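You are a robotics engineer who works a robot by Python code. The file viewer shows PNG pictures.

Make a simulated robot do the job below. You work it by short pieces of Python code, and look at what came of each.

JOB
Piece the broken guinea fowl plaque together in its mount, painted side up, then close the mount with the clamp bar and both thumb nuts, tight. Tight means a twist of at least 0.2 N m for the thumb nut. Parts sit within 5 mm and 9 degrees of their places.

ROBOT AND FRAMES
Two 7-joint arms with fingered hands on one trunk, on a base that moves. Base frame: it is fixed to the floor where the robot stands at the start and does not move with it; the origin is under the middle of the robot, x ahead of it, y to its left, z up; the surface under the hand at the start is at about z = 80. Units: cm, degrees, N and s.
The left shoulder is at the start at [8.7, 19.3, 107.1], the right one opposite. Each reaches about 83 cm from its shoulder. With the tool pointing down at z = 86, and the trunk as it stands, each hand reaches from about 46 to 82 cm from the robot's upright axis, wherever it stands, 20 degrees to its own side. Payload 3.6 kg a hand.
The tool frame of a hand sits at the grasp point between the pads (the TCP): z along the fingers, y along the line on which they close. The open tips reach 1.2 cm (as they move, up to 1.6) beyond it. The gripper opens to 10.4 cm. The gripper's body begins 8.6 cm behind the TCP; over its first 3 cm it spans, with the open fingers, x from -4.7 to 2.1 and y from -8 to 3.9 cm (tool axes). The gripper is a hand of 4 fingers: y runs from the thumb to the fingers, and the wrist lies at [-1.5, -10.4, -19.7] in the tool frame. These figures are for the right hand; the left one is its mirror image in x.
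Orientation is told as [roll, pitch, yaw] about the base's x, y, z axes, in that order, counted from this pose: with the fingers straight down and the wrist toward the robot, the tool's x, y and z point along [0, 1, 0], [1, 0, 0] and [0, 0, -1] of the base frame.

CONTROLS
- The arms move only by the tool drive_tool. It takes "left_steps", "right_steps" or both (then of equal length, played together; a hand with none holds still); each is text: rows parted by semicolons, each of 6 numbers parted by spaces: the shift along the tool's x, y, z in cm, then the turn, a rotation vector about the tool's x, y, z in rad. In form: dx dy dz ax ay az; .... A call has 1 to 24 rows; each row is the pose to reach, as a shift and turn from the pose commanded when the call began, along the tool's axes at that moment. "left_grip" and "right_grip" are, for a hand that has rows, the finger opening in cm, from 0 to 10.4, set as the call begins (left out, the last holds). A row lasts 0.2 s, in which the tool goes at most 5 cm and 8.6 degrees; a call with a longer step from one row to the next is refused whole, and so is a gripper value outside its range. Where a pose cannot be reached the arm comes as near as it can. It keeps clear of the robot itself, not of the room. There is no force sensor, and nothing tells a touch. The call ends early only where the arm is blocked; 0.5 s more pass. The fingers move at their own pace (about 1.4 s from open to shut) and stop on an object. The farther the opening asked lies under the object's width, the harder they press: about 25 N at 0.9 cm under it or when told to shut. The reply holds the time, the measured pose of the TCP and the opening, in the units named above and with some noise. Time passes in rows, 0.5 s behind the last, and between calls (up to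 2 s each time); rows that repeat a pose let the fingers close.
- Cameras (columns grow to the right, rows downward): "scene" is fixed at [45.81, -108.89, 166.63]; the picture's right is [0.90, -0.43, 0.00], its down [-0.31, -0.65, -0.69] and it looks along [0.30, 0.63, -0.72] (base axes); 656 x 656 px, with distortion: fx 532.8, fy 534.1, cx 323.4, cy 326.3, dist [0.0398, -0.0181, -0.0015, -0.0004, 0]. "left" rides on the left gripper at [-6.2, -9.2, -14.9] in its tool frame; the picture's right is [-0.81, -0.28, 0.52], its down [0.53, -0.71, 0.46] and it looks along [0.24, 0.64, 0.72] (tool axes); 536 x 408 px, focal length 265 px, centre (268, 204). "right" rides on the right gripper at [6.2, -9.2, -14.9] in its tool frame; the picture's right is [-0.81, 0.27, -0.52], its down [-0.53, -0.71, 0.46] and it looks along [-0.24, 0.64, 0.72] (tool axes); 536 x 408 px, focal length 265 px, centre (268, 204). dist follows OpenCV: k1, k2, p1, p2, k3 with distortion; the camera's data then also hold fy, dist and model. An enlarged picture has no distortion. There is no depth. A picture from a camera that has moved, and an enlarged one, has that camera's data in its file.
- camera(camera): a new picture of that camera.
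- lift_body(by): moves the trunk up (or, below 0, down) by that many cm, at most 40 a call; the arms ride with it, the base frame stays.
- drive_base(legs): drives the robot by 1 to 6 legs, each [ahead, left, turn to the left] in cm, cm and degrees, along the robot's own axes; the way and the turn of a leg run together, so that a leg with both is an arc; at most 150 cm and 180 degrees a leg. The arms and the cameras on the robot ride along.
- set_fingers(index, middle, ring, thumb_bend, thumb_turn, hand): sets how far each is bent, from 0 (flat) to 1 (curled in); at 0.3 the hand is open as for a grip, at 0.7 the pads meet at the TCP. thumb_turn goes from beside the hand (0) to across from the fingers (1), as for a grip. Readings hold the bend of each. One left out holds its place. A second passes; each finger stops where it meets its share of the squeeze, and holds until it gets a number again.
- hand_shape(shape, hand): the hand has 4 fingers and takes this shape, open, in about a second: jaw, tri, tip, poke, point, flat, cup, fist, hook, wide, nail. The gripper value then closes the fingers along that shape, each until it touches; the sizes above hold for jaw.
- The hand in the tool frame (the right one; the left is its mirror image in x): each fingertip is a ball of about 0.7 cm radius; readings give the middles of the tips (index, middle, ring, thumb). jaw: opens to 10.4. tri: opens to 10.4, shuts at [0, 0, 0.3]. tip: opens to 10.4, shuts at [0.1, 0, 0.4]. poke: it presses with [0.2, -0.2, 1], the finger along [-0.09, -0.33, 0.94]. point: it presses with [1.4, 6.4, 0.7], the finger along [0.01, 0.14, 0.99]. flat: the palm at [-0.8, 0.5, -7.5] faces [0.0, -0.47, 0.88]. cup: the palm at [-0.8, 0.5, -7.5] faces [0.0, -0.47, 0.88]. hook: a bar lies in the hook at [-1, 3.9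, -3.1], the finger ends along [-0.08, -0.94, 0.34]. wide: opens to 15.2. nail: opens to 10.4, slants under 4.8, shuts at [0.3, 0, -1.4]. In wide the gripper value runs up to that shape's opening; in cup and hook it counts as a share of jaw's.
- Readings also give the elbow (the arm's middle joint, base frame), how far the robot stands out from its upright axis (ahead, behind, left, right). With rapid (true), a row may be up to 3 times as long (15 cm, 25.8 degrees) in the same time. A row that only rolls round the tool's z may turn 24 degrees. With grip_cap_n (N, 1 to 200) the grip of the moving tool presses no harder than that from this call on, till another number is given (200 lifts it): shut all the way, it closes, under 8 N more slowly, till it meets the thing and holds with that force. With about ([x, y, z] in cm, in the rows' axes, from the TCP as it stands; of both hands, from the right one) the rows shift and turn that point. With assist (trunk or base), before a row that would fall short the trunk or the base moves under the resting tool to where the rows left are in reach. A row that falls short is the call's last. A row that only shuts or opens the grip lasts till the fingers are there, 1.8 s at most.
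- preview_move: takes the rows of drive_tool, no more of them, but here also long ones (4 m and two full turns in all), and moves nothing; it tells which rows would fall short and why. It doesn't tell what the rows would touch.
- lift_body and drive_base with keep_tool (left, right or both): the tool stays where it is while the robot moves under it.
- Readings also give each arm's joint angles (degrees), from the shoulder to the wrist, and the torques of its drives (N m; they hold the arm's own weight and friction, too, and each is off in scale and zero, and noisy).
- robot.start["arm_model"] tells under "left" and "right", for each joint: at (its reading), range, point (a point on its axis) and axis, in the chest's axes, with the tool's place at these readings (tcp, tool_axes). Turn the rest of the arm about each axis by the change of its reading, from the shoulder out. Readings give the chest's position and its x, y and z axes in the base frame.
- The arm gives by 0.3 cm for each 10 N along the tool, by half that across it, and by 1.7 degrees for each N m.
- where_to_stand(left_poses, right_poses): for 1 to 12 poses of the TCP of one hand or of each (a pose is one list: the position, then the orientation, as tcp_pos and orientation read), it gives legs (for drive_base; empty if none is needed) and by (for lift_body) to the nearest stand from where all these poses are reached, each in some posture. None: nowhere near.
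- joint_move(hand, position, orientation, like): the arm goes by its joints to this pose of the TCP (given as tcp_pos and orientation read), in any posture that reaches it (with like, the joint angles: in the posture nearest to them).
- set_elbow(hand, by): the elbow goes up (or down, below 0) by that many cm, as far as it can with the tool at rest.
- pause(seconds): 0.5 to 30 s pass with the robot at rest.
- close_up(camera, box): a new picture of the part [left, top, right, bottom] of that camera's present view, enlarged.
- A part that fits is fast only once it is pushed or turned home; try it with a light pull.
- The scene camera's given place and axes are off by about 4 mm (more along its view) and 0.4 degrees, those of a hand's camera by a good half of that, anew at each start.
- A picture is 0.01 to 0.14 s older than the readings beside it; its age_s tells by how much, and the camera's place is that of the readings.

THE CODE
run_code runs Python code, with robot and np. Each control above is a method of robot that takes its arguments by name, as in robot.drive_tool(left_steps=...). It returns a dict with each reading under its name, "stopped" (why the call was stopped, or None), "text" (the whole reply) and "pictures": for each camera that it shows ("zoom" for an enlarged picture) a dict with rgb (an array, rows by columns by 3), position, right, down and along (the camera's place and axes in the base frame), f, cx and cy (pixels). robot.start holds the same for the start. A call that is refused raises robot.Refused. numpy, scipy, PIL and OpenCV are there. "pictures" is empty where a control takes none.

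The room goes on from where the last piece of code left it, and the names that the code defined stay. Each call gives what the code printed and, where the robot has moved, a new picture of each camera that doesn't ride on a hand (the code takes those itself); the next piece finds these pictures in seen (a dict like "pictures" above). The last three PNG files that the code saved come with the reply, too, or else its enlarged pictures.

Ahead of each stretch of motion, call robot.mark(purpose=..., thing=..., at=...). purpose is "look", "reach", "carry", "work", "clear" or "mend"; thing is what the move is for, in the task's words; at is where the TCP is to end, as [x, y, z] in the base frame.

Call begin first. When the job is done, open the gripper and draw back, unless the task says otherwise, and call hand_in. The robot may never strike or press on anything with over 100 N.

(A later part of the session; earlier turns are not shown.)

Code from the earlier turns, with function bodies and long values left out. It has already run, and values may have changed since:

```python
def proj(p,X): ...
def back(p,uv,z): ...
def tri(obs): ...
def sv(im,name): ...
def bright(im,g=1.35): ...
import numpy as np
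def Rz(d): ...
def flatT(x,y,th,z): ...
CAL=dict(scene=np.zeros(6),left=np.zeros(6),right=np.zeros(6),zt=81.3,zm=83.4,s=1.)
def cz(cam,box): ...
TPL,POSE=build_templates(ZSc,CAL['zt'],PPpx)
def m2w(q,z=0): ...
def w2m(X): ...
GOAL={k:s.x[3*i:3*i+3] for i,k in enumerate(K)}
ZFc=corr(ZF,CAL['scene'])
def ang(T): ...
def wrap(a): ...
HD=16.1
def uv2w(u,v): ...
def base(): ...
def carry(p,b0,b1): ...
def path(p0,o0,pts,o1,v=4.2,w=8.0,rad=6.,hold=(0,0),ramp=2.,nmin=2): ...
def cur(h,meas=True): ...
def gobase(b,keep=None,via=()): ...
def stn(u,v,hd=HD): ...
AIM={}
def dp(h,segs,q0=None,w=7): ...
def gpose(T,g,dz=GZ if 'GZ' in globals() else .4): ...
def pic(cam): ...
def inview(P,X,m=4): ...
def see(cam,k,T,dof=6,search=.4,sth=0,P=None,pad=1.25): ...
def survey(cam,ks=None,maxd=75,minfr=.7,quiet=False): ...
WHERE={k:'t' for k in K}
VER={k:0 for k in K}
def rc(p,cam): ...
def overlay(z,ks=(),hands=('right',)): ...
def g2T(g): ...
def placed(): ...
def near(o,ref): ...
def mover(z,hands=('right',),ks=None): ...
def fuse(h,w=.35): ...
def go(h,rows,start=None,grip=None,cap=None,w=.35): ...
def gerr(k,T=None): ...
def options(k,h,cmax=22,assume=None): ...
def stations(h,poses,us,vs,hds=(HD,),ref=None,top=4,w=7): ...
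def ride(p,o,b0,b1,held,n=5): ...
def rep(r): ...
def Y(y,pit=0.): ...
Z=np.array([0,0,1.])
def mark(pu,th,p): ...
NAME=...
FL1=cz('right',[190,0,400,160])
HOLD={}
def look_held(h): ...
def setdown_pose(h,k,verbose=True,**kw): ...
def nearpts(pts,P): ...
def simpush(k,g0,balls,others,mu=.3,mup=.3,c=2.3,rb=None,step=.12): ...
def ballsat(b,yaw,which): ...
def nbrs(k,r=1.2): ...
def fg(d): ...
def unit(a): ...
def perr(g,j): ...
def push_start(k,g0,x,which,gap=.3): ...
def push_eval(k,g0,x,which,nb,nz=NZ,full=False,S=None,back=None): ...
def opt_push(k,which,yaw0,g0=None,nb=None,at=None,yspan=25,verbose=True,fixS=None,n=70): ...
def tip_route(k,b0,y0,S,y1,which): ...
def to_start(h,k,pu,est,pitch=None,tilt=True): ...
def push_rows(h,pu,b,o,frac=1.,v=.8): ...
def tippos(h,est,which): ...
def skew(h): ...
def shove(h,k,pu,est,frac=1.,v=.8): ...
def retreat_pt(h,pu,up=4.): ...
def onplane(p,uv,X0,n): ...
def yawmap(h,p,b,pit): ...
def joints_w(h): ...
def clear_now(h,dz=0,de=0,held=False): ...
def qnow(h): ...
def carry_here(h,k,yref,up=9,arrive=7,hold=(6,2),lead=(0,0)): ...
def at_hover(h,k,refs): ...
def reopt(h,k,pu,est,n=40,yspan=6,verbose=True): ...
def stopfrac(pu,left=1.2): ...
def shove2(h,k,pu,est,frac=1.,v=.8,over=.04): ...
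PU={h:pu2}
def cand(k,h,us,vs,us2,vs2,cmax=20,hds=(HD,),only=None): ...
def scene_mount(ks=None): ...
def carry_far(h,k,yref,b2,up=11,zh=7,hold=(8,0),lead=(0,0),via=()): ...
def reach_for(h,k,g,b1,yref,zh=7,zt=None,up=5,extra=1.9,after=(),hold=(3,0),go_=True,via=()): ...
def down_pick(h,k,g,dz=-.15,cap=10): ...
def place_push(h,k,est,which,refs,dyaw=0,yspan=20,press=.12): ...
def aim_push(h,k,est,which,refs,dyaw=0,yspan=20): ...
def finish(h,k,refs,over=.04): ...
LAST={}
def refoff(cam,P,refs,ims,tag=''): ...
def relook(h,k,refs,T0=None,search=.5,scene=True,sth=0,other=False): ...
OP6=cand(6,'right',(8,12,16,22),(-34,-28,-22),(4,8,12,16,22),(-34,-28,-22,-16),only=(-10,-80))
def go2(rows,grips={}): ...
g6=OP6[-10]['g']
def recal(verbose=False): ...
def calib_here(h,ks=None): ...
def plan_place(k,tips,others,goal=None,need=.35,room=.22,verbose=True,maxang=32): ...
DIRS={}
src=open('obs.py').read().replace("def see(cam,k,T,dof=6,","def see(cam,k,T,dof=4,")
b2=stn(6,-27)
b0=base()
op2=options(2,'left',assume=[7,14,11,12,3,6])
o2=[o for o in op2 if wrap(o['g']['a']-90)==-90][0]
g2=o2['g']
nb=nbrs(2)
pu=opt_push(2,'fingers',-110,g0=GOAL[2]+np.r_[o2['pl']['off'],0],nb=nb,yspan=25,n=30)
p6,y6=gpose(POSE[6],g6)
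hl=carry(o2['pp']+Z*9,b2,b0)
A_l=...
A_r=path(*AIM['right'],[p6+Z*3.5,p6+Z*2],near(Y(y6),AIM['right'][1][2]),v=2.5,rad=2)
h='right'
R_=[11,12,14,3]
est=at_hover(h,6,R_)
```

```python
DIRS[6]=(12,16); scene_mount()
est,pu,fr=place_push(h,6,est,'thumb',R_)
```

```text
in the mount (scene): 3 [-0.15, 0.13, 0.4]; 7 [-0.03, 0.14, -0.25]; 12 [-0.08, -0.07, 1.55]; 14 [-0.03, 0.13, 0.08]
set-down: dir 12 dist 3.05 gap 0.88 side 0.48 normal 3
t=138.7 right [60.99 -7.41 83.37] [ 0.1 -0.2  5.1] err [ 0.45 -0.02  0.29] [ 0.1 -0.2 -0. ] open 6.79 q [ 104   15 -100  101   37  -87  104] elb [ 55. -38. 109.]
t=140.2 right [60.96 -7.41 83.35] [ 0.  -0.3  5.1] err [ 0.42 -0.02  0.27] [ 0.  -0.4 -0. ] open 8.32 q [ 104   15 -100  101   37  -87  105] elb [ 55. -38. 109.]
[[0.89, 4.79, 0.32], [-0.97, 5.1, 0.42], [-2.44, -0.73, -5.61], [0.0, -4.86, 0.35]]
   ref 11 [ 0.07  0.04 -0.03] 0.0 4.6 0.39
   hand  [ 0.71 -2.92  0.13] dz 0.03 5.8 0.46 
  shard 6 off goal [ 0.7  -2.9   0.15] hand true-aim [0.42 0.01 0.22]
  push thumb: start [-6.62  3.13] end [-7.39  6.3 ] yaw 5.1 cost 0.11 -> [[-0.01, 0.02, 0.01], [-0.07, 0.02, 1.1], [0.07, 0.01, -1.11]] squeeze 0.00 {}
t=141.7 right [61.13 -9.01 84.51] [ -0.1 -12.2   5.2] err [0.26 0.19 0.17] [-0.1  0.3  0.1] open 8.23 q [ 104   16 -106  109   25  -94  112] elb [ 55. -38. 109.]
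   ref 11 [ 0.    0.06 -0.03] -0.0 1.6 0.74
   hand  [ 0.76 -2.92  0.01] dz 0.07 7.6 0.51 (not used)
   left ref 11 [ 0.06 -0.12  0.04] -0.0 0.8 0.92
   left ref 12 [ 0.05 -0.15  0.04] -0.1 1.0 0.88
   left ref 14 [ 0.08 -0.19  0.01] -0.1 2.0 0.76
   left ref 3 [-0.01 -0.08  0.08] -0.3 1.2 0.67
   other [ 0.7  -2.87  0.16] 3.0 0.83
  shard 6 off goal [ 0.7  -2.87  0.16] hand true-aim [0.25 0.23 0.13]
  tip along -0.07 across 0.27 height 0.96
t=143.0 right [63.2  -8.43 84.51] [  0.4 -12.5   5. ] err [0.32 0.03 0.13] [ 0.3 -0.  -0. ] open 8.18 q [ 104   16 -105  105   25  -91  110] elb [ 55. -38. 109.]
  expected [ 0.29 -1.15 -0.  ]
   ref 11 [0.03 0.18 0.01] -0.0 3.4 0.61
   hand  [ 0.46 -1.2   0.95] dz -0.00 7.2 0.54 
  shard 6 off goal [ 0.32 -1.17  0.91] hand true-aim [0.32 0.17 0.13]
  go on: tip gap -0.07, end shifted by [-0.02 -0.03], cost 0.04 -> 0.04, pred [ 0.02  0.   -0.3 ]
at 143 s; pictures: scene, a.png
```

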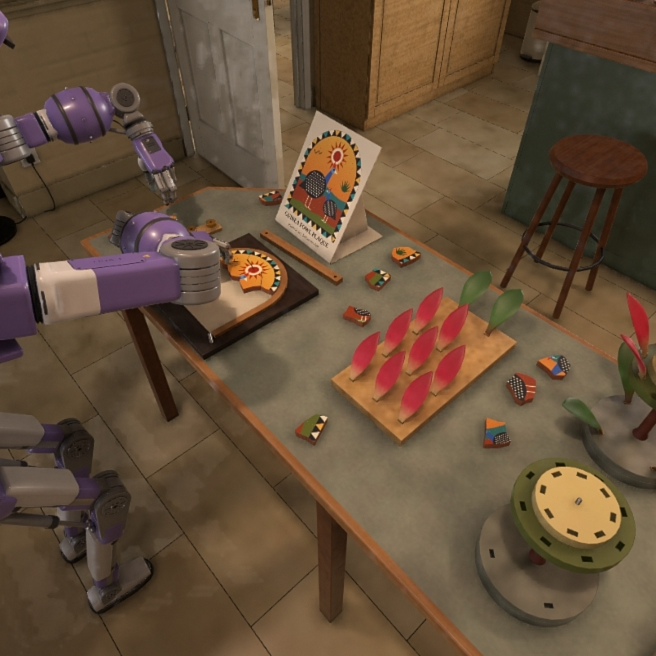

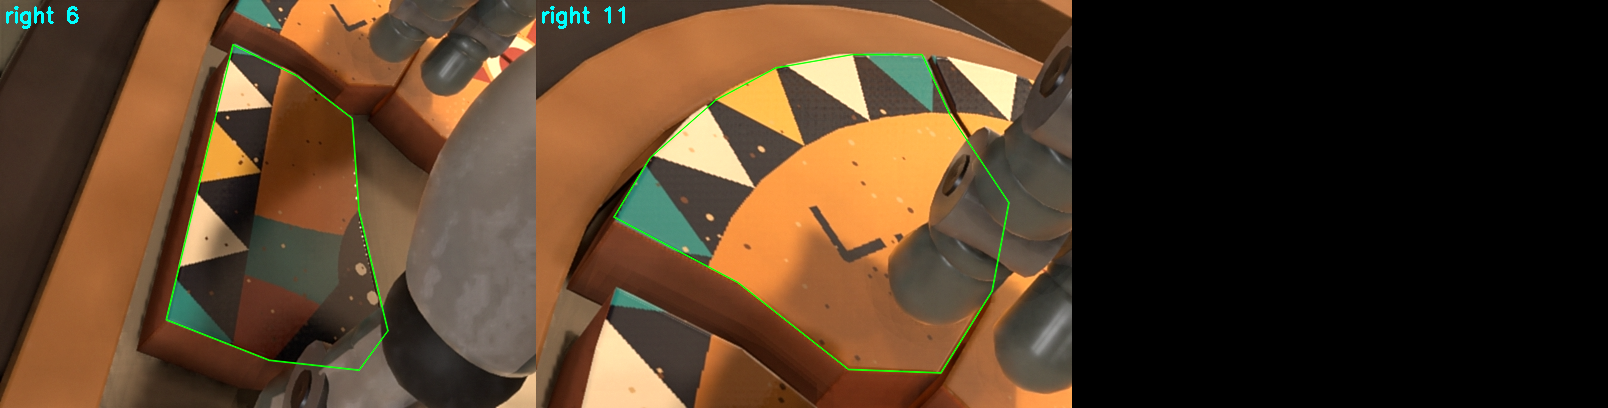

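```python
est=finish(h,6,R_,over=.03); est=relook(h,6,R_,search=.2,other=True)
```

```text
t=143.9 right [64.21 -7.75 84.7 ] [  0.4 -12.5   5. ] err [0.28 0.05 0.29] [ 0.3 -0.  -0. ] open 8.17 q [ 104   15 -104  102   25  -89  109] elb [ 55. -38. 110.]
  expected [ 0.02  0.   -0.31]
   ref 11 [0.18 0.06 0.03] 0.1 5.7 0.49
   hand  [ 0.01 -0.2   0.34] dz -0.04 7.3 0.52 
  shard 6 off goal [-0.01 -0.09  0.44] hand true-aim [0.39 0.09 0.29]
   ref 11 [0.18 0.06 0.03] 0.1 5.6 0.5
   hand  [ 0.01 -0.2   0.35] dz -0.04 7.2 0.53 
   left ref 11 [ 0.05 -0.11  0.05] 0.0 3.0 0.82
   left ref 12 [ 0.05 -0.15  0.03] -0.2 1.4 0.5
   left ref 14 [ 0.09 -0.19 -0.  ] -0.1 2.0 0.76
   left ref 3 [-0.09  0.2   0.21] 0.8 0.8 0.53
   other [-0.07 -0.04  0.69] 3.4 0.83
  shard 6 off goal [-0.06 -0.05  0.65] hand true-aim [0.42 0.14 0.34]
at 144 s; pictures: scene, a.png
```

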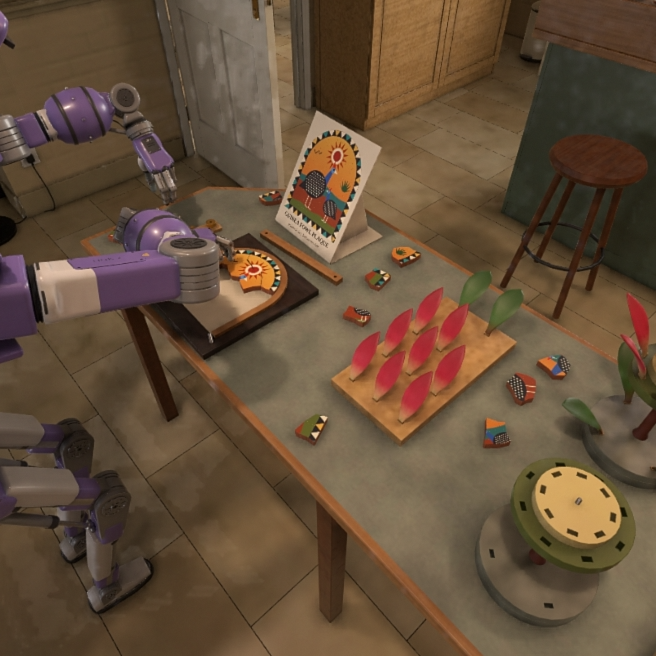

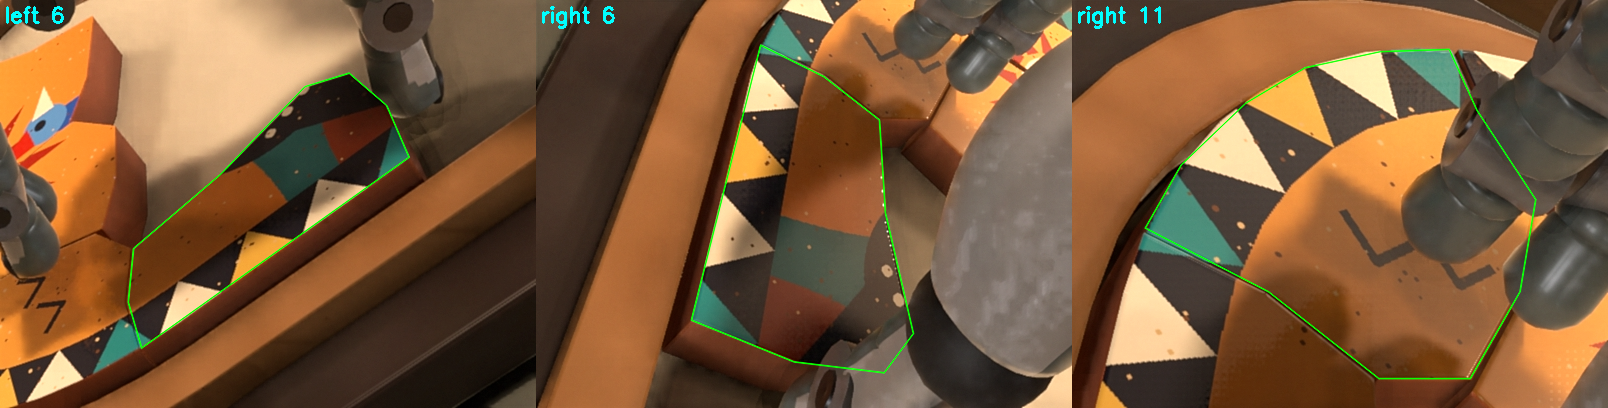

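```python
# refine the flower's near leaf from two views
X,e=tri([(rc(ZFc,'scene'),(483,222)),(rc(FL1,'right'),(206,53))]); print('leaf tip',X.round(1),e)
X2,e=tri([(rc(ZFc,'scene'),(553,280)),(rc(FL1,'right'),(213,172))]); print('leaf foot',X2.round(1),e)
X3,e=tri([(rc(ZFc,'scene'),(598,223)),(rc(FL1,'right'),(176,68))]); print('leaf2 foot',X3.round(1),e)
X4,e=tri([(rc(ZFc,'scene'),(620,284)),(rc(FL1,'right'),(258,150))]); print('stem foot',X4.round(1),e)
op17=options(17,'right',assume=[7,14,11,12,3,6,2]); CONE={}
for o_ in op17:
    if o_['hc']>0: print(wrap(o_['g']['a']-90),stations('right',[(o_['pp'],[0,0,o_['yp']]),(o_['pp']+[0,0,10],[0,0,o_['yp']])],(28,32,36),(-58,-54,-50),hds=(HD,HD-15),top=4,ref=stn(20,-30)))
z=cz('scene',[480,230,656,470]); sv(z['rgb'],'a.png')
```

```text
leaf tip [106.1 -77.1  91.4] [0.31003437737052664, 0.31003437737048667]
leaf foot [113.1 -82.5  83.8] [0.05152919404120902, 0.05152919404122173]
leaf2 foot [121.8 -79.8  84.3] [0.08842007323744164, 0.08842007323741567]
stem foot [118.1 -86.   84.2] [0.11698914614714813, 0.11698914614714125]
a= 150 c=12 w=4.9 | pick yaw(rel)  -18 hand clear 1.2 | place yaw  148 push dir  40 dist 3.8 gap 1.65 side 0.45 normal 10
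a=-135 c=12 w=5.2 | pick yaw(rel)   57 hand clear -10.3 | place yaw -137 push dir  40 dist 3.1 gap 1.24 side 0.45 normal 10
a=-115 c=17 w=4.9 | pick yaw(rel)   77 hand clear -10.5 | place yaw -117 push dir  42 dist 4.1 gap 1.66 side 0.41 normal  7
a= -30 c=12 w=5.1 | pick yaw(rel)  162 hand clear -0.8 | place yaw  -32 push dir  30 dist 4.6 gap 2.53 side 0.58 normal 20
a=  30 c=20 w=5.3 | pick yaw(rel) -138 hand clear 1.5 | place yaw   28 push dir  30 dist 3.7 gap 1.96 side 0.58 normal 20
a=  60 c=21 w=4.9 | pick yaw(rel) -108 hand clear 1.1 | place yaw   58 push dir  42 dist 4.4 gap 1.82 side 0.41 normal  7
a=  75 c=18 w=5.0 | pick yaw(rel)  -93 hand clear 0.7 | place yaw   73 push dir  42 dist 3.8 gap 1.51 side 0.41 normal  7
150 [(13, 28, -50, 16.1), (13, 32, -50, 16.1), (13, 28, -54, 16.1), (13, 32, -54, 16.1)]
30 []
60 []
75 []
at 144 s; pictures: a.png
```

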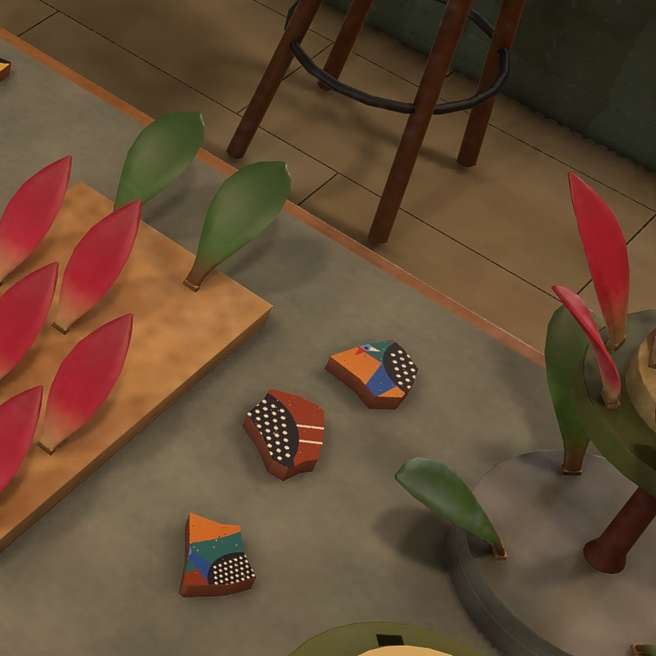

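```python
src=open('mot.py').read()
i=src.index("    d['stand']="); j=src.index("\n",i)
src=src[:i]+"""    d['stand']=np.min([cyld(P,(88.2,-95),9.5,84.3),np.maximum(cyld(P,(89,-94.6),7.8,102),93-P[:,2]),cyld(P,(118.1,-86),9.5,84.3),np.maximum(cyld(P,(118.1,-86),8.5,122),95-P[:,2]),np.maximum(cyld(P,(118.1,-86),CROWN,122),102-P[:,2]),segd(P,np.array([113,-82.5,84.5]),np.array([107,-77.7,90.5]))-2.4,segd(P,np.array([121.8,-79.8,84.5]),np.array([126,-72.8,91.]))-2.6],0)"""+src[j:]
open('mot.py','w').write(src); CROWN=14.; exec(src)
o17=[o for o in op17 if wrap(o['g']['a']-90)==150][0]; g17=o17['g']; b17=stn(32,-53); b0=base()
hr=carry(o17['pp']+Z*15,b17,b0); p2,y2=gpose(POSE[2],g2)
fuse('right',.6)
A_r=path(*AIM['right'],[retreat_pt('right',PU['right'],9),np.r_[uv2w(58,-45),96.5],hr],near(Y(o17['yp']+b0[2]-b17[2]),AIM['right'][1][2]),hold=(3,0),rad=10)
A_l=path(*AIM['left'],[p2+Z*5,p2+Z*2],near(Y(y2),AIM['left'][1][2]),v=2.,rad=2,nmin=6)
rep(dp('right',[(A_r,None,False)],qnow('right')))
mark('reach',NAME[2],p2)
go2({'left':A_l,'right':A_r},{'left':g2['wmax']+1.9,'right':g17['wmax']+1.9}); PU['right']=None; scene_mount(); print(clear_now('right'))
h='left'; G=down_pick(h,2,g2,dz=-.2,cap=12)
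```

```text
cost 10 margin 20 clear 4.3 petal psi [90, 90, 90, 90, 90, 90, 90, 90, 90, 90, 90, 90, 90, 90, 90] end q [115, 60, -89, 73, 68, -58, 37]
t=147.4 left [60.51 17.83 83.59] [  0.1  -0.2 -73.1] err [0.37 0.   0.13] [ 0.1 -0.2 -0.1] open 6.62 q [ 89  40 -59  49 104 -83 -89] elb [ 32.  20. 107.]
t=147.4 right [ 86.68 -48.14  96.39] [-0.3  0.1 -1.4] err [ 0.12  0.   -0.07] [-0.3  0.1  0.1] open 7.37 q [117  60 -93  72  70 -56  37] elb [ 50. -60. 118.]
  in the mount (scene): 6 [0.01, 0.08, 1.0]
({'petal': 4.3, 'board': 12.9, 'stand': 29.2, 'card': 34.2}, {'petal': 22.8, 'board': 28.6, 'stand': 35.0, 'card': 47.9})
  shard seen off by [-0.01  0.16  0.09] 0.1 3.9 0.74
t=148.6 left [60.3  18.01 81.24] [  0.1  -0.2 -73.1] err [0.41 0.02 0.01] [ 0.2 -0.3 -0.1] open 6.62 q [ 87  39 -59  46 103 -81 -92] elb [ 31.  19. 106.]
  open: pos [-0.15 -0.15 -0.34] tilt [0.1 0.2] yaw 0.2 wanted [-0.   -0.16] 4.9 0.57
t=150.5 left [60.31 18.02 81.24] [  0.1  -0.2 -73.1] err [0.42 0.03 0.01] [ 0.2 -0.3 -0.1] open 4.05 q [ 87  39 -59  46 103 -81 -92] elb [ 31.  19. 106.]
[[-0.94, 2.6, 0.46], [0.89, 2.6, 0.33], [2.54, -0.76, -6.1], [-0.03, -3.03, 0.31]]
  held: pos [-0.14  0.27 -0.24] tilt [0.1 0.2] yaw 1.5 6.6 0.41 width 4.69
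at 150 s; pictures: scene, a.png
```

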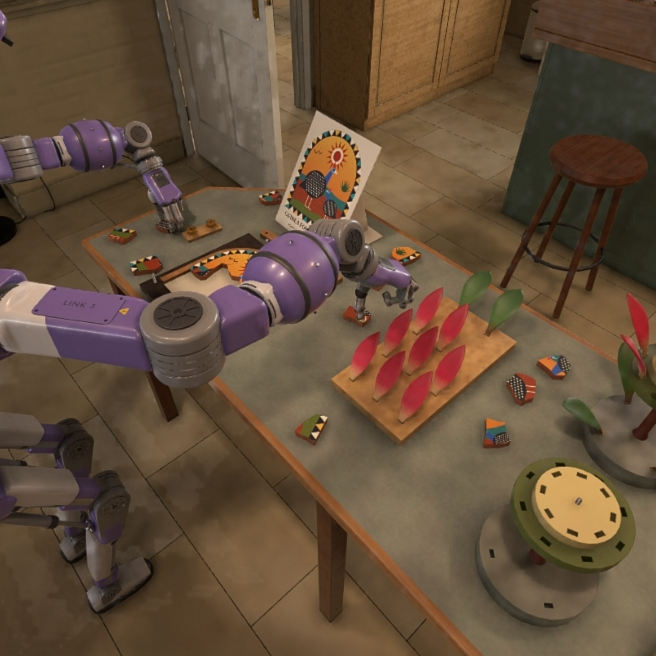

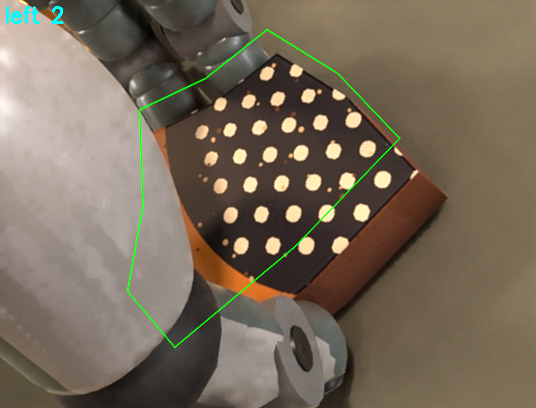

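```python
src=open('obs.py').read().replace("T1,e,fr=register(z,k,T,dof,search=search,sth=sth,mask=mk); im=","""T1,e,fr=register(z,k,T,dof,search=search,sth=sth,mask=mk)
    if search>0 and (k in (2,16,17,15,8,4) or fr<.3):
        for dv in ((0,0),(.25,0),(-.25,0),(0,.25),(0,-.25)) if k in (2,16) else ((0,0),):
            r_=register(z,k,(T[0],T[1]+T[0]@np.r_[dv,0]),dof,search=0,sth=sth,mask=mk)
            if r_[2]-.02*r_[1]>fr-.02*e: T1,e,fr=r_
    im=""")
open('obs.py','w').write(src); exec(src)
HOLD[h]['G']=HOLD[h]['G0']; G,s=look_held(h); HOLD[h]['G']=G; sv(bright(s['im']),'a.png')
```

```text
held: pos [-0.19 -0.47 -0.33] tilt [0.1 0.2] yaw 1.6 4.5 0.55 open 4.05
at 150 s; pictures: a.png
```

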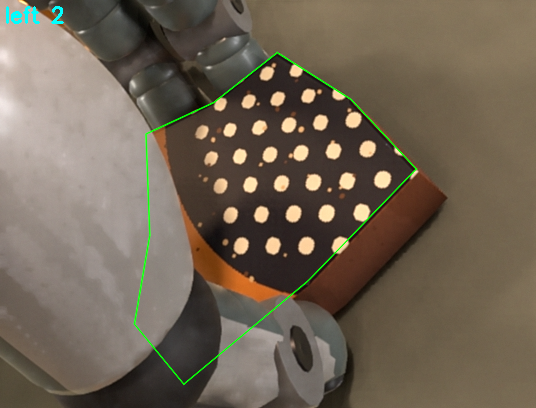

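```python
R_=[6,11,12,3,14,7]; res=[]
for rg_ in ((28,36),(40,44),(46,52)):
    DIRS[2]=rg_; pq,oq=setdown_pose(h,2); pu=opt_push(2,'fingers',oq[2]-25,g0=GOAL[2]+np.r_[HOLD[h]['pl']['off'],0],yspan=25,n=25); res.append((pu['c']+.02*HOLD[h]['pl']['d'],rg_))
DIRS[2]=min(res)[1]; print(DIRS[2])
carry_here(h,2,-75,up=7,arrive=6,hold=(3,1))
est=at_hover(h,2,R_)
```

```text
set-down: dir 35 dist 5.30 gap 1.95 side 0.38 normal 9
  push fingers: start [0.5  3.21] end [-2.7   7.79] yaw -102.0 cost 0.02 -> [[0.0, 0.01, 0.11], [-0.03, 0.01, 0.9], [0.06, 0.01, -1.05]] squeeze 0.00 {12: [-0.07, -0.02, 0.24]}
set-down: dir 40 dist 5.00 gap 2.21 side 0.43 normal 14
  push fingers: start [0.94 3.89] end [-2.55  7.88] yaw -101.7 cost 0.01 -> [[-0.03, 0.01, 0.1], [-0.01, 0.03, 0.85], [-0.01, 0.01, -0.81]] squeeze 0.00 {6: [-0.02, 0.07, 0.39], 12: [-0.08, -0.03, 0.4]}
set-down: dir 48 dist 4.55 gap 1.81 side 0.28 normal 21
  push fingers: start [2.22 5.72] end [-1.39  9.5 ] yaw -111.4 cost 0.06 -> [[0.01, 0.0, -0.19], [0.06, -0.02, 0.54], [-0.04, 0.03, -1.05]] squeeze 0.00 {12: [-0.06, -0.01, 0.17]}
(40, 44)
set-down: dir 40 dist 5.00 gap 2.21 side 0.43 normal 14
  cost 5 margin 29 clear 12.7 table psi [75, 80, 85, 85, 85, 85, 85, 85, 85, 85, 85, 85] end q [101, 23, -89, 82, 101, -53, -44]
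  preview: ok
t=153.3 left [ 63.02 -14.32  85.19] [ -0.1   0.4 -77.1] err [ 0.29  0.09 -0.12] [-0.1  0.4 -0.1] open 4.03 q [ 90  21 -70  81  87 -66 -43] elb [ 38.  12. 104.]
  held: pos [-0.01 -0.37 -0.33] tilt [0.1 0.2] yaw 1.3 3.2 0.59 open 4.03
   ref 12 [-0.17 -0.08  0.01] 1.3 0.67
   ref 14 [-0.13 -0.09 -0.03] 2.9 0.7
  true-aim [ 0.04 -0.02 -0.09]
at 153 s; pictures: scene, a.png, b.png
```

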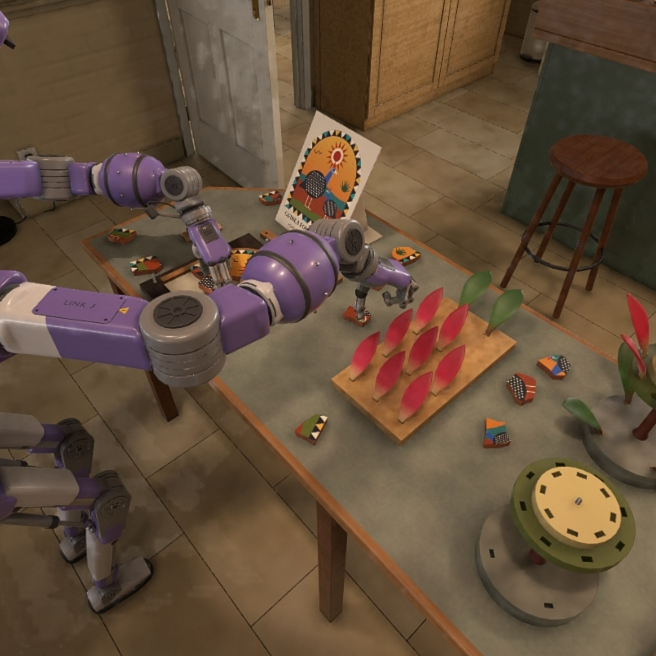

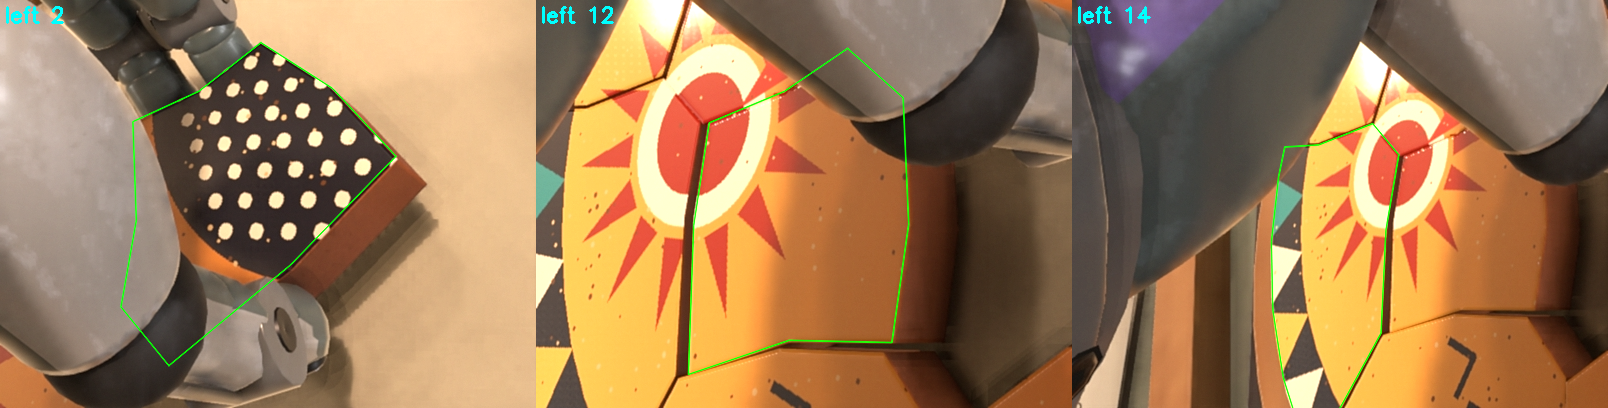

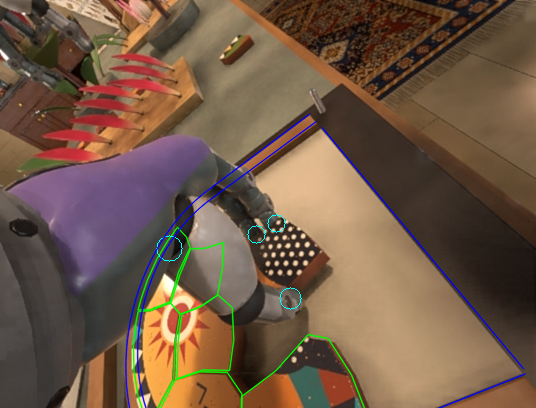

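```python
est,pu,fr=place_push(h,2,est,'fingers',R_,dyaw=-25,yspan=25)
```

```text
set-down: dir 40 dist 5.00 gap 2.21 side 0.43 normal 14
t=154.5 left [ 62.71 -14.27  83.34] [  0.   -0.4 -76.5] err [0.21 0.06 0.05] [-0.1 -0.1  0.1] open 4.03 q [ 87  21 -70  81  86 -64 -44] elb [ 37.  12. 103.]
t=156.6 left [ 62.68 -14.3   83.29] [  0.   -0.3 -76.5] err [0.18 0.03 0.  ] [-0.1 -0.   0.1] open 5.44 q [ 87  21 -70  81  86 -64 -44] elb [ 37.  12. 103.]
[[-0.85, 3.38, 0.37], [0.84, 3.53, 0.43], [2.54, -0.68, -5.6], [0.01, -3.49, 0.27]]
   ref 12 [-0.03 -0.06  0.01] -0.0 1.3 0.58
   ref 14 [ 0.01 -0.06 -0.02] -0.1 4.1 0.51
   hand  [ 3.14 -3.88 -0.02] dz 0.04 3.7 0.61 
  shard 2 off goal [ 3.2  -3.91 -0.07] hand true-aim [ 0.16 -0.03 -0.  ]
  push fingers: start [0.83 3.77] end [-2.53  7.87] yaw -103.0 cost 0.08 -> [[0.01, -0.0, 0.14], [-0.0, 0.0, 0.65], [0.05, 0.0, -0.94]] squeeze 0.00 {12: [-0.07, -0.02, 0.31]}
t=158.8 left [ 59.76 -13.42  84.45] [ 1.00e-01  1.80e+01 -1.03e+02] err [ 0.13  0.1  -0.17] [0.  0.1 0.1] open 5.47 q [ 96  16 -79  82  85 -81 -56] elb [ 41.   9. 107.]
   ref 6 [-0.02 -0.09 -0.  ] -0.2 2.5 0.62
   ref 12 [-0.08 -0.08  0.02] -0.1 1.3 0.8
   ref 3 [-0.05 -0.09 -0.01] -0.2 2.5 0.61
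   hand  [ 3.18 -3.82  0.04] dz -0.06 9.8 0.15 (not used)
   shard NOT SEEN, model only
  shard 2 off goal [ 3.2  -3.91 -0.07] hand true-aim [ 0.07  0.02 -0.16]
  tip along -0.01 across 0.09 height 0.84
t=160.8 left [ 62.22 -10.31  84.8 ] [ 1.000e-01  1.790e+01 -1.036e+02] err [ 0.05 -0.03  0.02] [ 0.1 -0.  -0.2] open 5.47 q [ 97  16 -77  74  86 -82 -64] elb [ 41.  10. 107.]
  expected [ 0.83 -0.89 -1.67]
   ref 6 [ 0.05 -0.09 -0.02] -0.1 3.7 0.69
   ref 11 [ 0.   -0.09  0.01] 0.3 0.9 0.69
   ref 12 [-0.   -0.07  0.04] -0.1 2.0 0.41
   ref 14 [ 0.04 -0.09 -0.01] -0.2 3.9 0.64
   hand  [ 1.05 -0.93 -4.3 ] dz -0.15 8.9 0.18 (not used)
   shard NOT SEEN, model only
  shard 2 off goal [ 0.83 -0.89 -1.67] hand true-aim [ 0.07 -0.11  0.02]
  go on: tip gap 0.14, end shifted by [-0.06  0.02], cost 0.02 -> -0.02, pred [-0.01  0.    0.02]
at 161 s; pictures: scene, a.png
```

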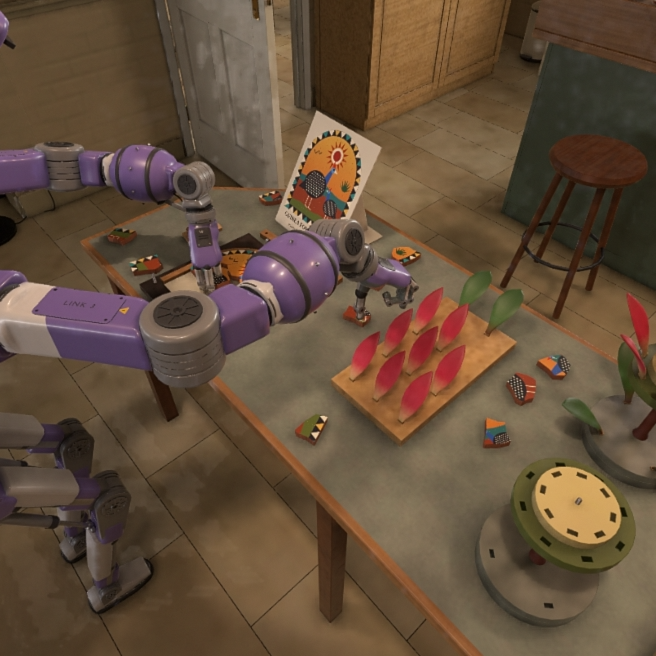

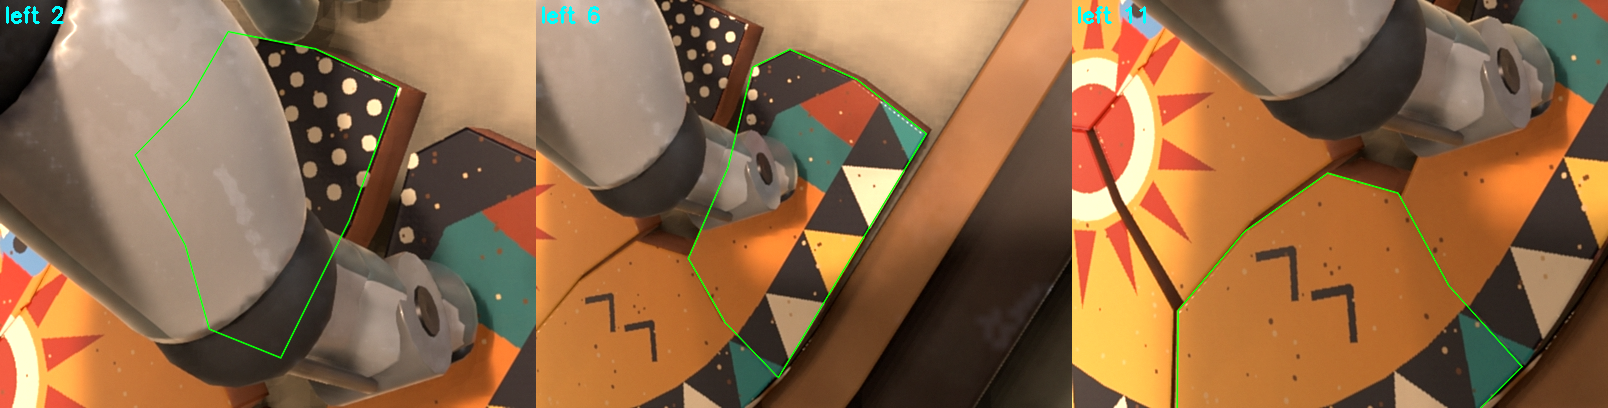

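```python
def force_seen(h,k,est,T0=None,search=.3):
    d=est[0]-cur(h)[0]; T0=T0 or POSE[k]; s=see(h,k,(T0[0],T0[1]-d),dof=3,search=search); T=(s['T'][0],s['T'][1]+d); print('  partial view:',gerr(k,T),round(s['e'],1),round(s['fr'],2)); sv(bright(s['im']),'a.png')
    if s['e']<20: POSE[k]=flatT(T[1][0],T[1][1],ang(T),CAL['zm']); VER[k]+=1
force_seen(h,2,est,g2T(GOAL[2]+[1.1,-.92,np.radians(-4.3)]),search=0)
pu=reopt(h,2,LAST['pu'],est,n=80); LAST.update(pu=pu); PU[h]=pu; print(pu['E']-pu['S'])
pu_alt=opt_push(2,'fingers',est[1][2],at=w2m(tippos(h,est,'fingers')),yspan=25)
```

```text
partial view: [ 1.08 -0.96 -4.46] 9.3 0.16
  go on: tip gap -0.06, end shifted by [0.01 0.01], cost 0.05 -> 0.05, pred [ 0.03  0.04 -0.89]
[-0.95661324  1.07217898]
  push fingers: start [-1.26  6.7 ] end [-2.59  7.88] yaw -106.2 cost 0.05 -> [[0.03, 0.03, -0.8], [0.08, 0.05, 0.37], [0.02, 0.01, -1.55]] squeeze 0.00 {12: [-0.06, 0.03, -0.48]}
at 161 s; pictures: a.png
```

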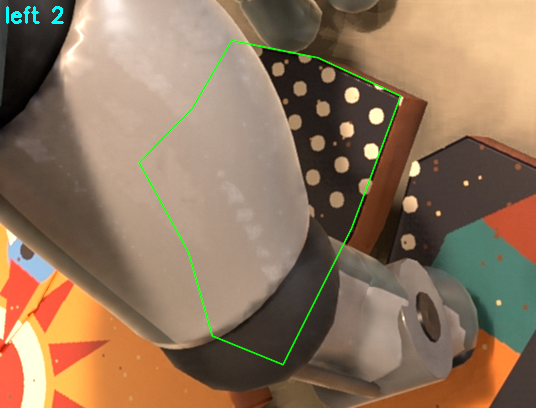

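```python
est=finish(h,2,R_,over=0); force_seen(h,2,est,search=0)
```

```text
t=161.9 left [62.98 -9.16 84.45] [   0.    17.8 -103.6] err [-0.   -0.07 -0.15] [ 0.  -0.1 -0.2] open 5.47 q [ 98  16 -77  71  87 -83 -67] elb [ 40.  10. 107.]
  expected [ 0.03  0.04 -1.  ]
   ref 6 [ 0.02 -0.07 -0.05] -0.2 4.0 0.62
   ref 11 [-0.04 -0.08 -0.04] 0.3 1.9 0.74
   ref 14 [-0.02 -0.08 -0.04] -0.2 4.6 0.61
   hand  [-0.07 -0.02  1.04] dz 0.04 8.8 0.18 (not used)
   shard NOT SEEN, model only
  shard 2 off goal [ 0.03  0.04 -1.  ] hand true-aim [-0.02 -0.14 -0.18]
  partial view: [ 0.   -0.06  0.96] 9.1 0.15
at 162 s; pictures: scene, a.png
```

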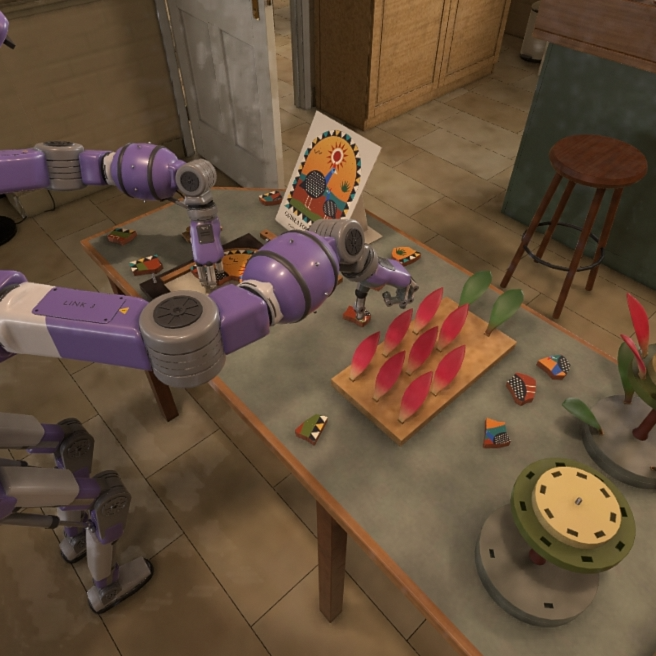

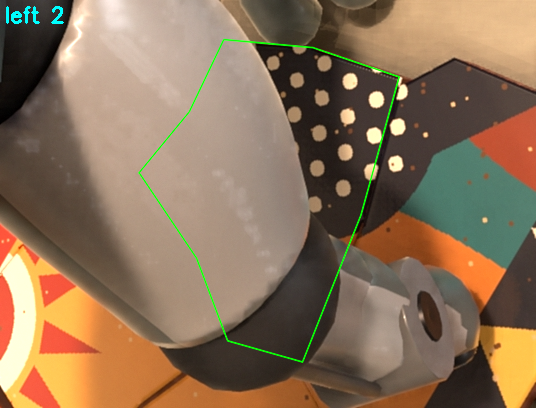

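```python
def relp(x,y,z,b=None): b=base() if b is None else b; return np.r_[b[:2]+Rz(b[2])[:2,:2]@[x,y],z]
h='left'; pk=relp(46,27,104); mark('clear',NAME[2],pk)
A_l=path(*AIM[h],[retreat_pt(h,PU[h],9),pk],near(Y(base()[2]-52),AIM[h][1][2]),hold=(3,0),rad=8); rep(dp(h,[(A_l,None,False)],qnow(h)))
b0=base(); hr,orr=AIM['right']
rep(dp('right',ride(hr,orr,b0,b17,False,8)+[(path(o17['pp']+Z*15,Y(o17['yp']),[o17['pp']],Y(o17['yp'])),b17,False)],qnow('right')))
go(h,A_l); PU[h]=None
P=pic('left'); sv(mover(P,()),'a.png')
def hand_mount(h,ks=None,update=True):
    """shards in the mount as one hand camera sees them, relative to the old ones"""
    P=pic(h); res={}
    for j in ks or placed():
        if not inview(P,POSE[j][1][None],10): continue
        s=see(h,j,POSE[j],P=P,search=.2)
        if s and s['fr']>.5 and s['e']<5: res[j]=(back(s['z'],proj(s['z'],s['T'][1]),CAL['zm']),ang(s['T']))
    if len(res)<3: print('  too few',list(res)); return
    d=np.median([POSE[j][1]-res[j][0] for j in res],0); da=np.median([wrap(ang(POSE[j])-res[j][1]) for j in res]); out=[]
    for j,(c,a) in res.items():
        T=flatT(*(c+d)[:2],a+da,CAL['zm']); out.append('%d %s'%(j,gerr(j,T).tolist()))
        if update: POSE[j]=T; VER[j]+=1
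    print('  in the mount (%s camera, offset %s):'%(h,d.round(2)),'; '.join(out))
hand_mount('left')
h='right'; mark('reach',NAME[17],o17['pp']); gobase(b17)
print(clear_now(h),clear_now(h,-15,-9)); survey(h,[15,16,17],minfr=.55); scene_mount(); P17=pic(h); sv(overlay(P17,[17,16,15],(h,)),'b.png')
```

```text
cost 6 margin 31 clear 17.1 table psi [80, 85, 85, 85, 85, 85, 85, 85, 85, 85, 85, 85, 85] end q [128, 80, -89, 113, 108, -64, -21]
  cost 3 margin 43 clear 1.1 stand psi [90, 90, 90, 90, 90, 90, 90, 90, 90, 90, 90, 90, 90, 90] end q [92, 54, -77, 63, 58, -44, 38]
t=164.9 left [ 49.43  14.52 103.92] [  0.4   0.  -35.9] err [ 0.01  0.22 -0.08] [0.4 0.  0. ] open 5.51 q [ 96  78 -54 113 103 -71 -19] elb [ 15.  27. 116.]
  in the mount (left camera, offset [ 0.05 -0.04  0.  ]): 2 [-0.03, -0.02, 0.96]; 3 [-0.15, 0.12, 0.5]; 6 [-0.01, 0.07, 1.03]; 7 [-0.03, 0.13, -0.28]; 11 [-0.05, 0.04, 0.67]; 12 [-0.07, -0.05, 1.25]; 14 [-0.02, 0.13, 0.16]
t=167.9 base [ 45.69 -42.13  16.5 ] uv [ 32.2 -53.1] aim [ 45.4 -42.   16.1]
({'petal': 13.0, 'board': 14.6, 'stand': 1.3, 'card': 45.0}, {'petal': 20.1, 'board': 28.4, 'stand': 2.2, 'card': 52.2}) ({'petal': 7.3, 'board': 5.7, 'stand': 1.3, 'card': 44.2}, {'petal': 8.5, 'board': 15.8, 'stand': 2.2, 'card': 50.3})
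right 17(0.17,0.05,dz0.04,0.1|1.00)
  in the mount (scene):
at 168 s; pictures: scene, a.png, b.png
```

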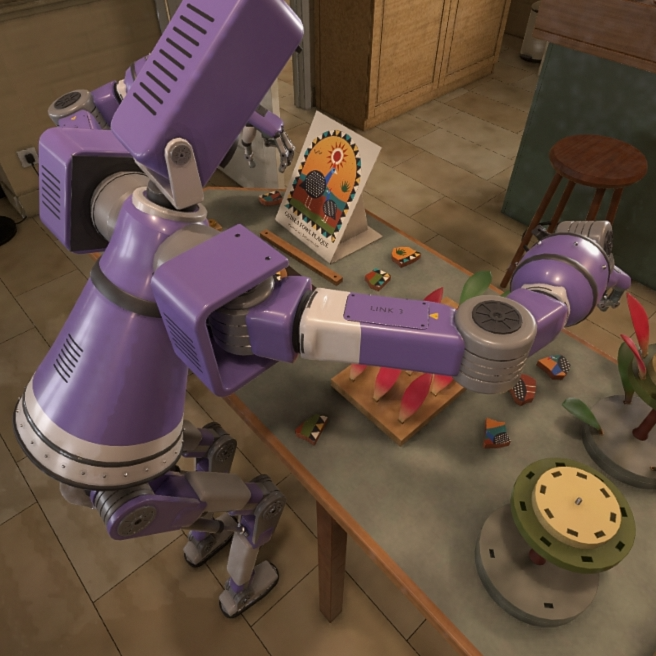

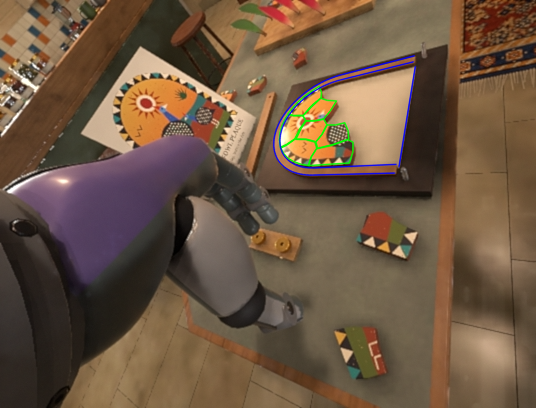

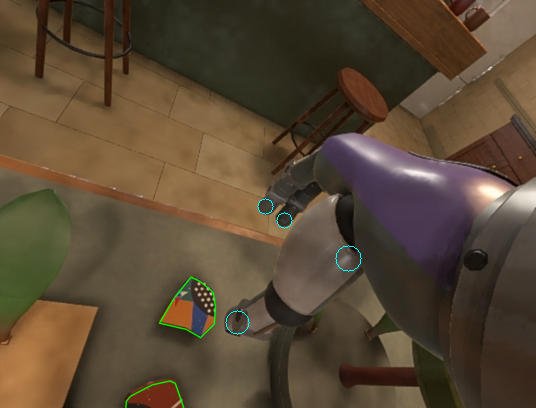

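```python
zf=cz('scene',[480,230,656,470]); ax=np.array([118.1,-86,0])
for zf0 in (97,99,101):
  for ft,tp_ in (((618,342),(570,175)),((612,402),(555,287))):
    F=back(zf,ft,zf0); r=F-ax; r[2]=0; n=np.array([-r[1],r[0],0])/np.linalg.norm(r); T_=onplane(zf,tp_,F,n); print(zf0,F.round(1),np.linalg.norm(r).round(1),T_.round(1),np.linalg.norm((T_-ax)[:2]).round(1))
print(joints_w(h).round(1)); sv(zf['rgb'],'a.png')
```

```text
97 [120.5 -78.4  97. ] 7.9 [123.3 -69.2 102.4] 17.6
97 [116.3 -81.7  97. ] 4.7 [114.1 -76.3 103. ] 10.5
99 [118.3 -79.3  99. ] 6.7 [118.6 -71.6 106.3] 14.4
99 [114.3 -82.4  99. ] 5.2 [109.9 -78.3 107. ] 11.3
101 [116.2 -80.1 101. ] 6.2 [114.1 -73.9 110. ] 12.8
101 [112.3 -83.2 101. ] 6.5 [105.9 -80.1 110.7] 13.5
[[ 56.1 -52.  117.4]
 [ 58.  -58.5 117.4]
 [ 64.8 -64.9 117.6]
 [ 82.7 -77.8 117.8]
 [ 92.1 -76.  117.4]
 [109.3 -66.5 116.2]
 [112.6 -66.6 111.8]]
at 168 s; pictures: a.png
```

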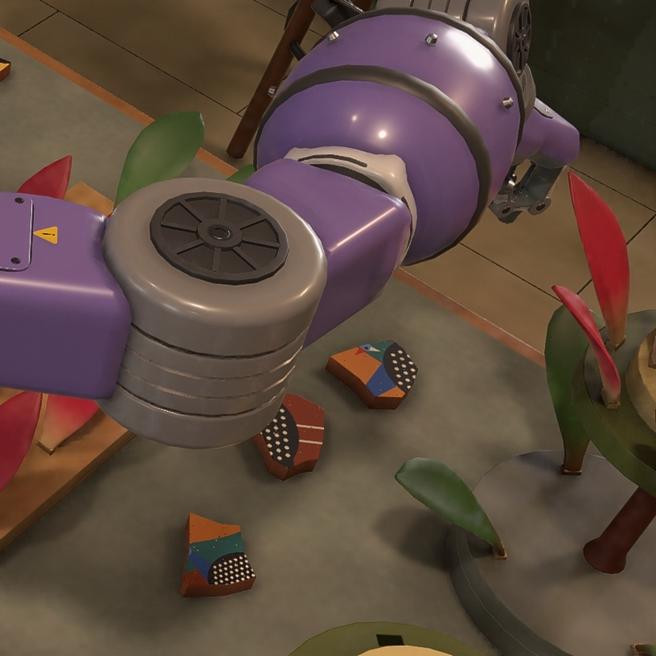

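```python
CROWN=13.3; recal()
G=down_pick(h,17,g17,dz=-.2,cap=12)
sv(cz('scene',[480,230,656,470])['rgb'],'b.png')
```

```text
t=169.8 right [119.24 -65.85  83.45] [-0.3  0.2 -1.5] err [-0.09 -0.04  0.01] [-0.3  0.2 -0. ] open 7.37 q [105  56 -98  66  65 -40  44] elb [ 83. -76. 113.]
  shard seen off by [ 0.08  0.07 -0.09] -0.0 3.3 0.77
t=171.0 right [119.65 -65.71  81.26] [ 0.3 -0.1 -1.7] err [0.18 0.01 0.07] [ 0.1  0.  -0.2] open 7.37 q [102  55 -98  63  65 -37  44] elb [ 84. -76. 112.]
  open: pos [-0.1  -0.49 -0.14] tilt [0.3 0.1] yaw 120.1 wanted [-0.   -0.21] 5.8 0.47
t=172.7 right [119.64 -65.71  81.25] [ 0.2 -0.1 -1.7] err [0.17 0.01 0.06] [ 0.   0.  -0.2] open 4.37 q [102  55 -98  63  64 -37  44] elb [ 84. -76. 112.]
[[0.91, 2.82, 0.39], [-0.95, 2.56, 0.46], [-2.51, -0.74, -5.78], [-0.03, -3.34, 0.31]]
  held: pos [-0.1  -0.52 -0.13] tilt [0.3 0.1] yaw 120.1 6.2 0.41 width 4.94
at 173 s; pictures: scene, a.png, b.png
```

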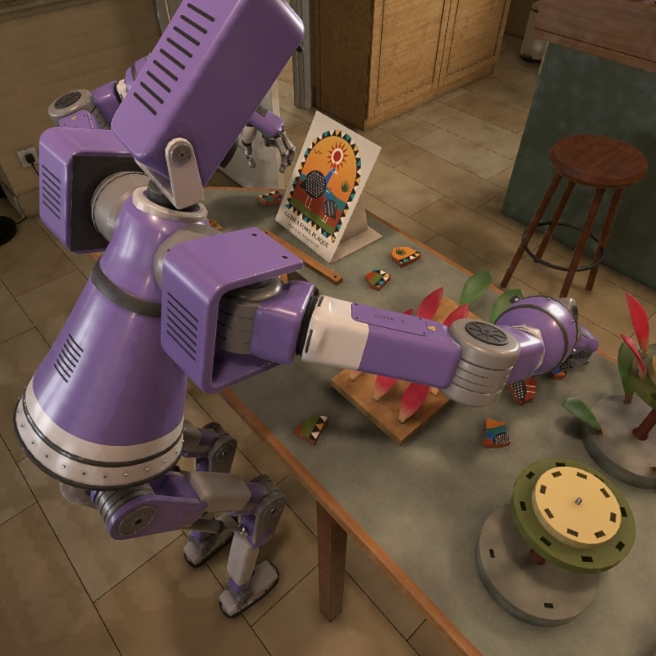

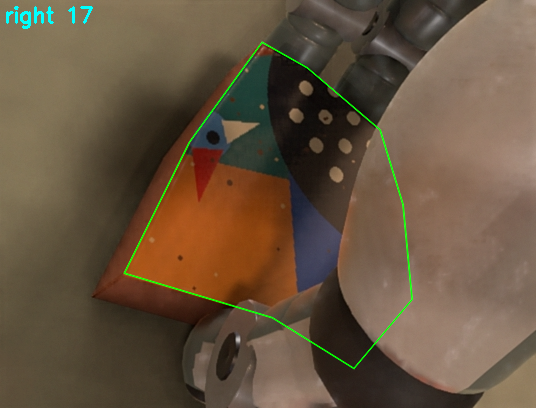

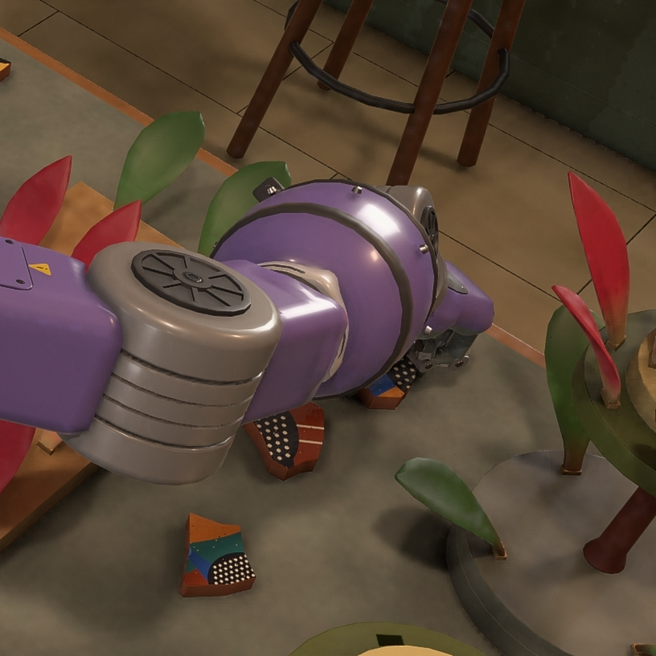

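```python
def choose_dir(h,k,which,dy,ranges,yspan=25):
    res=[]
    for rg_ in ranges:
        DIRS[k]=rg_
        try: pq,oq=setdown_pose(h,k)
        except TypeError: continue
        pu=opt_push(k,which,oq[2]+dy,g0=GOAL[k]+np.r_[HOLD[h]['pl']['off'],0],yspan=yspan,n=25); res.append((pu['c']+.02*HOLD[h]['pl']['d'],rg_,pu))
    c,DIRS[k],pu=min(res,key=lambda r:r[0]); print('chosen',DIRS[k]); pq,oq=setdown_pose(h,k,verbose=False); return pq,oq,pu
pq,oq,pu=choose_dir(h,17,'fingers',40,((10,20),(25,32),(36,44),(46,55)))
print(stations(h,[(pq,oq),(m2w(pu['S'],2),Y(pu['yaw'],18)),(m2w(pu['E'],2),Y(pu['yaw'],18))],range(16,34,4),range(-44,-23,4),ref=stn(34,-42),top=6))
```

```text
set-down: dir 20 dist 3.20 gap 1.22 side 0.39 normal 30
  push fingers: start [2.49 4.43] end [1.5  7.67] yaw 221.1 cost 0.31 -> [[0.21, -0.08, -1.47], [0.2, -0.06, -0.07], [0.23, -0.11, -3.07]] squeeze 0.00 {3: [-0.12, 0.18, -0.65]}
set-down: dir 30 dist 3.50 gap 1.87 side 0.59 normal 20
  push fingers: start [5.19 5.38] end [3.41 8.8 ] yaw 202.0 cost 0.28 -> [[-0.03, -0.05, -2.64], [-0.14, -0.25, -2.28], [0.0, 0.11, -1.52]] squeeze 0.00 {3: [-0.12, 0.15, -0.43], 12: [-0.1, -0.07, 0.96]}
set-down: dir 38 dist 3.50 gap 1.68 side 0.52 normal 12
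  push fingers: start [5.95 6.15] end [3.65 9.11] yaw 205.2 cost 0.12 -> [[-0.01, -0.02, 0.01], [-0.02, -0.12, 1.41], [-0.03, 0.05, -0.68]] squeeze 0.00 {}
set-down: dir 48 dist 3.35 gap 1.09 side 0.33 normal 2
  push fingers: start [6.58 6.83] end [3.9  9.26] yaw 196.9 cost 0.12 -> [[-0.01, -0.0, -0.26], [0.03, -0.06, 0.09], [-0.04, 0.06, -0.85]] squeeze 0.00 {3: [-0.14, 0.13, 0.03]}
chosen (46, 55)
[(23, 32, -44, 16.1), (28, 28, -44, 16.1), (22, 28, -40, 16.1), (28, 24, -40, 16.1), (28, 24, -44, 16.1), (24, 24, -36, 16.1)]
at 173 s; pictures: none, as the robot has not moved
```

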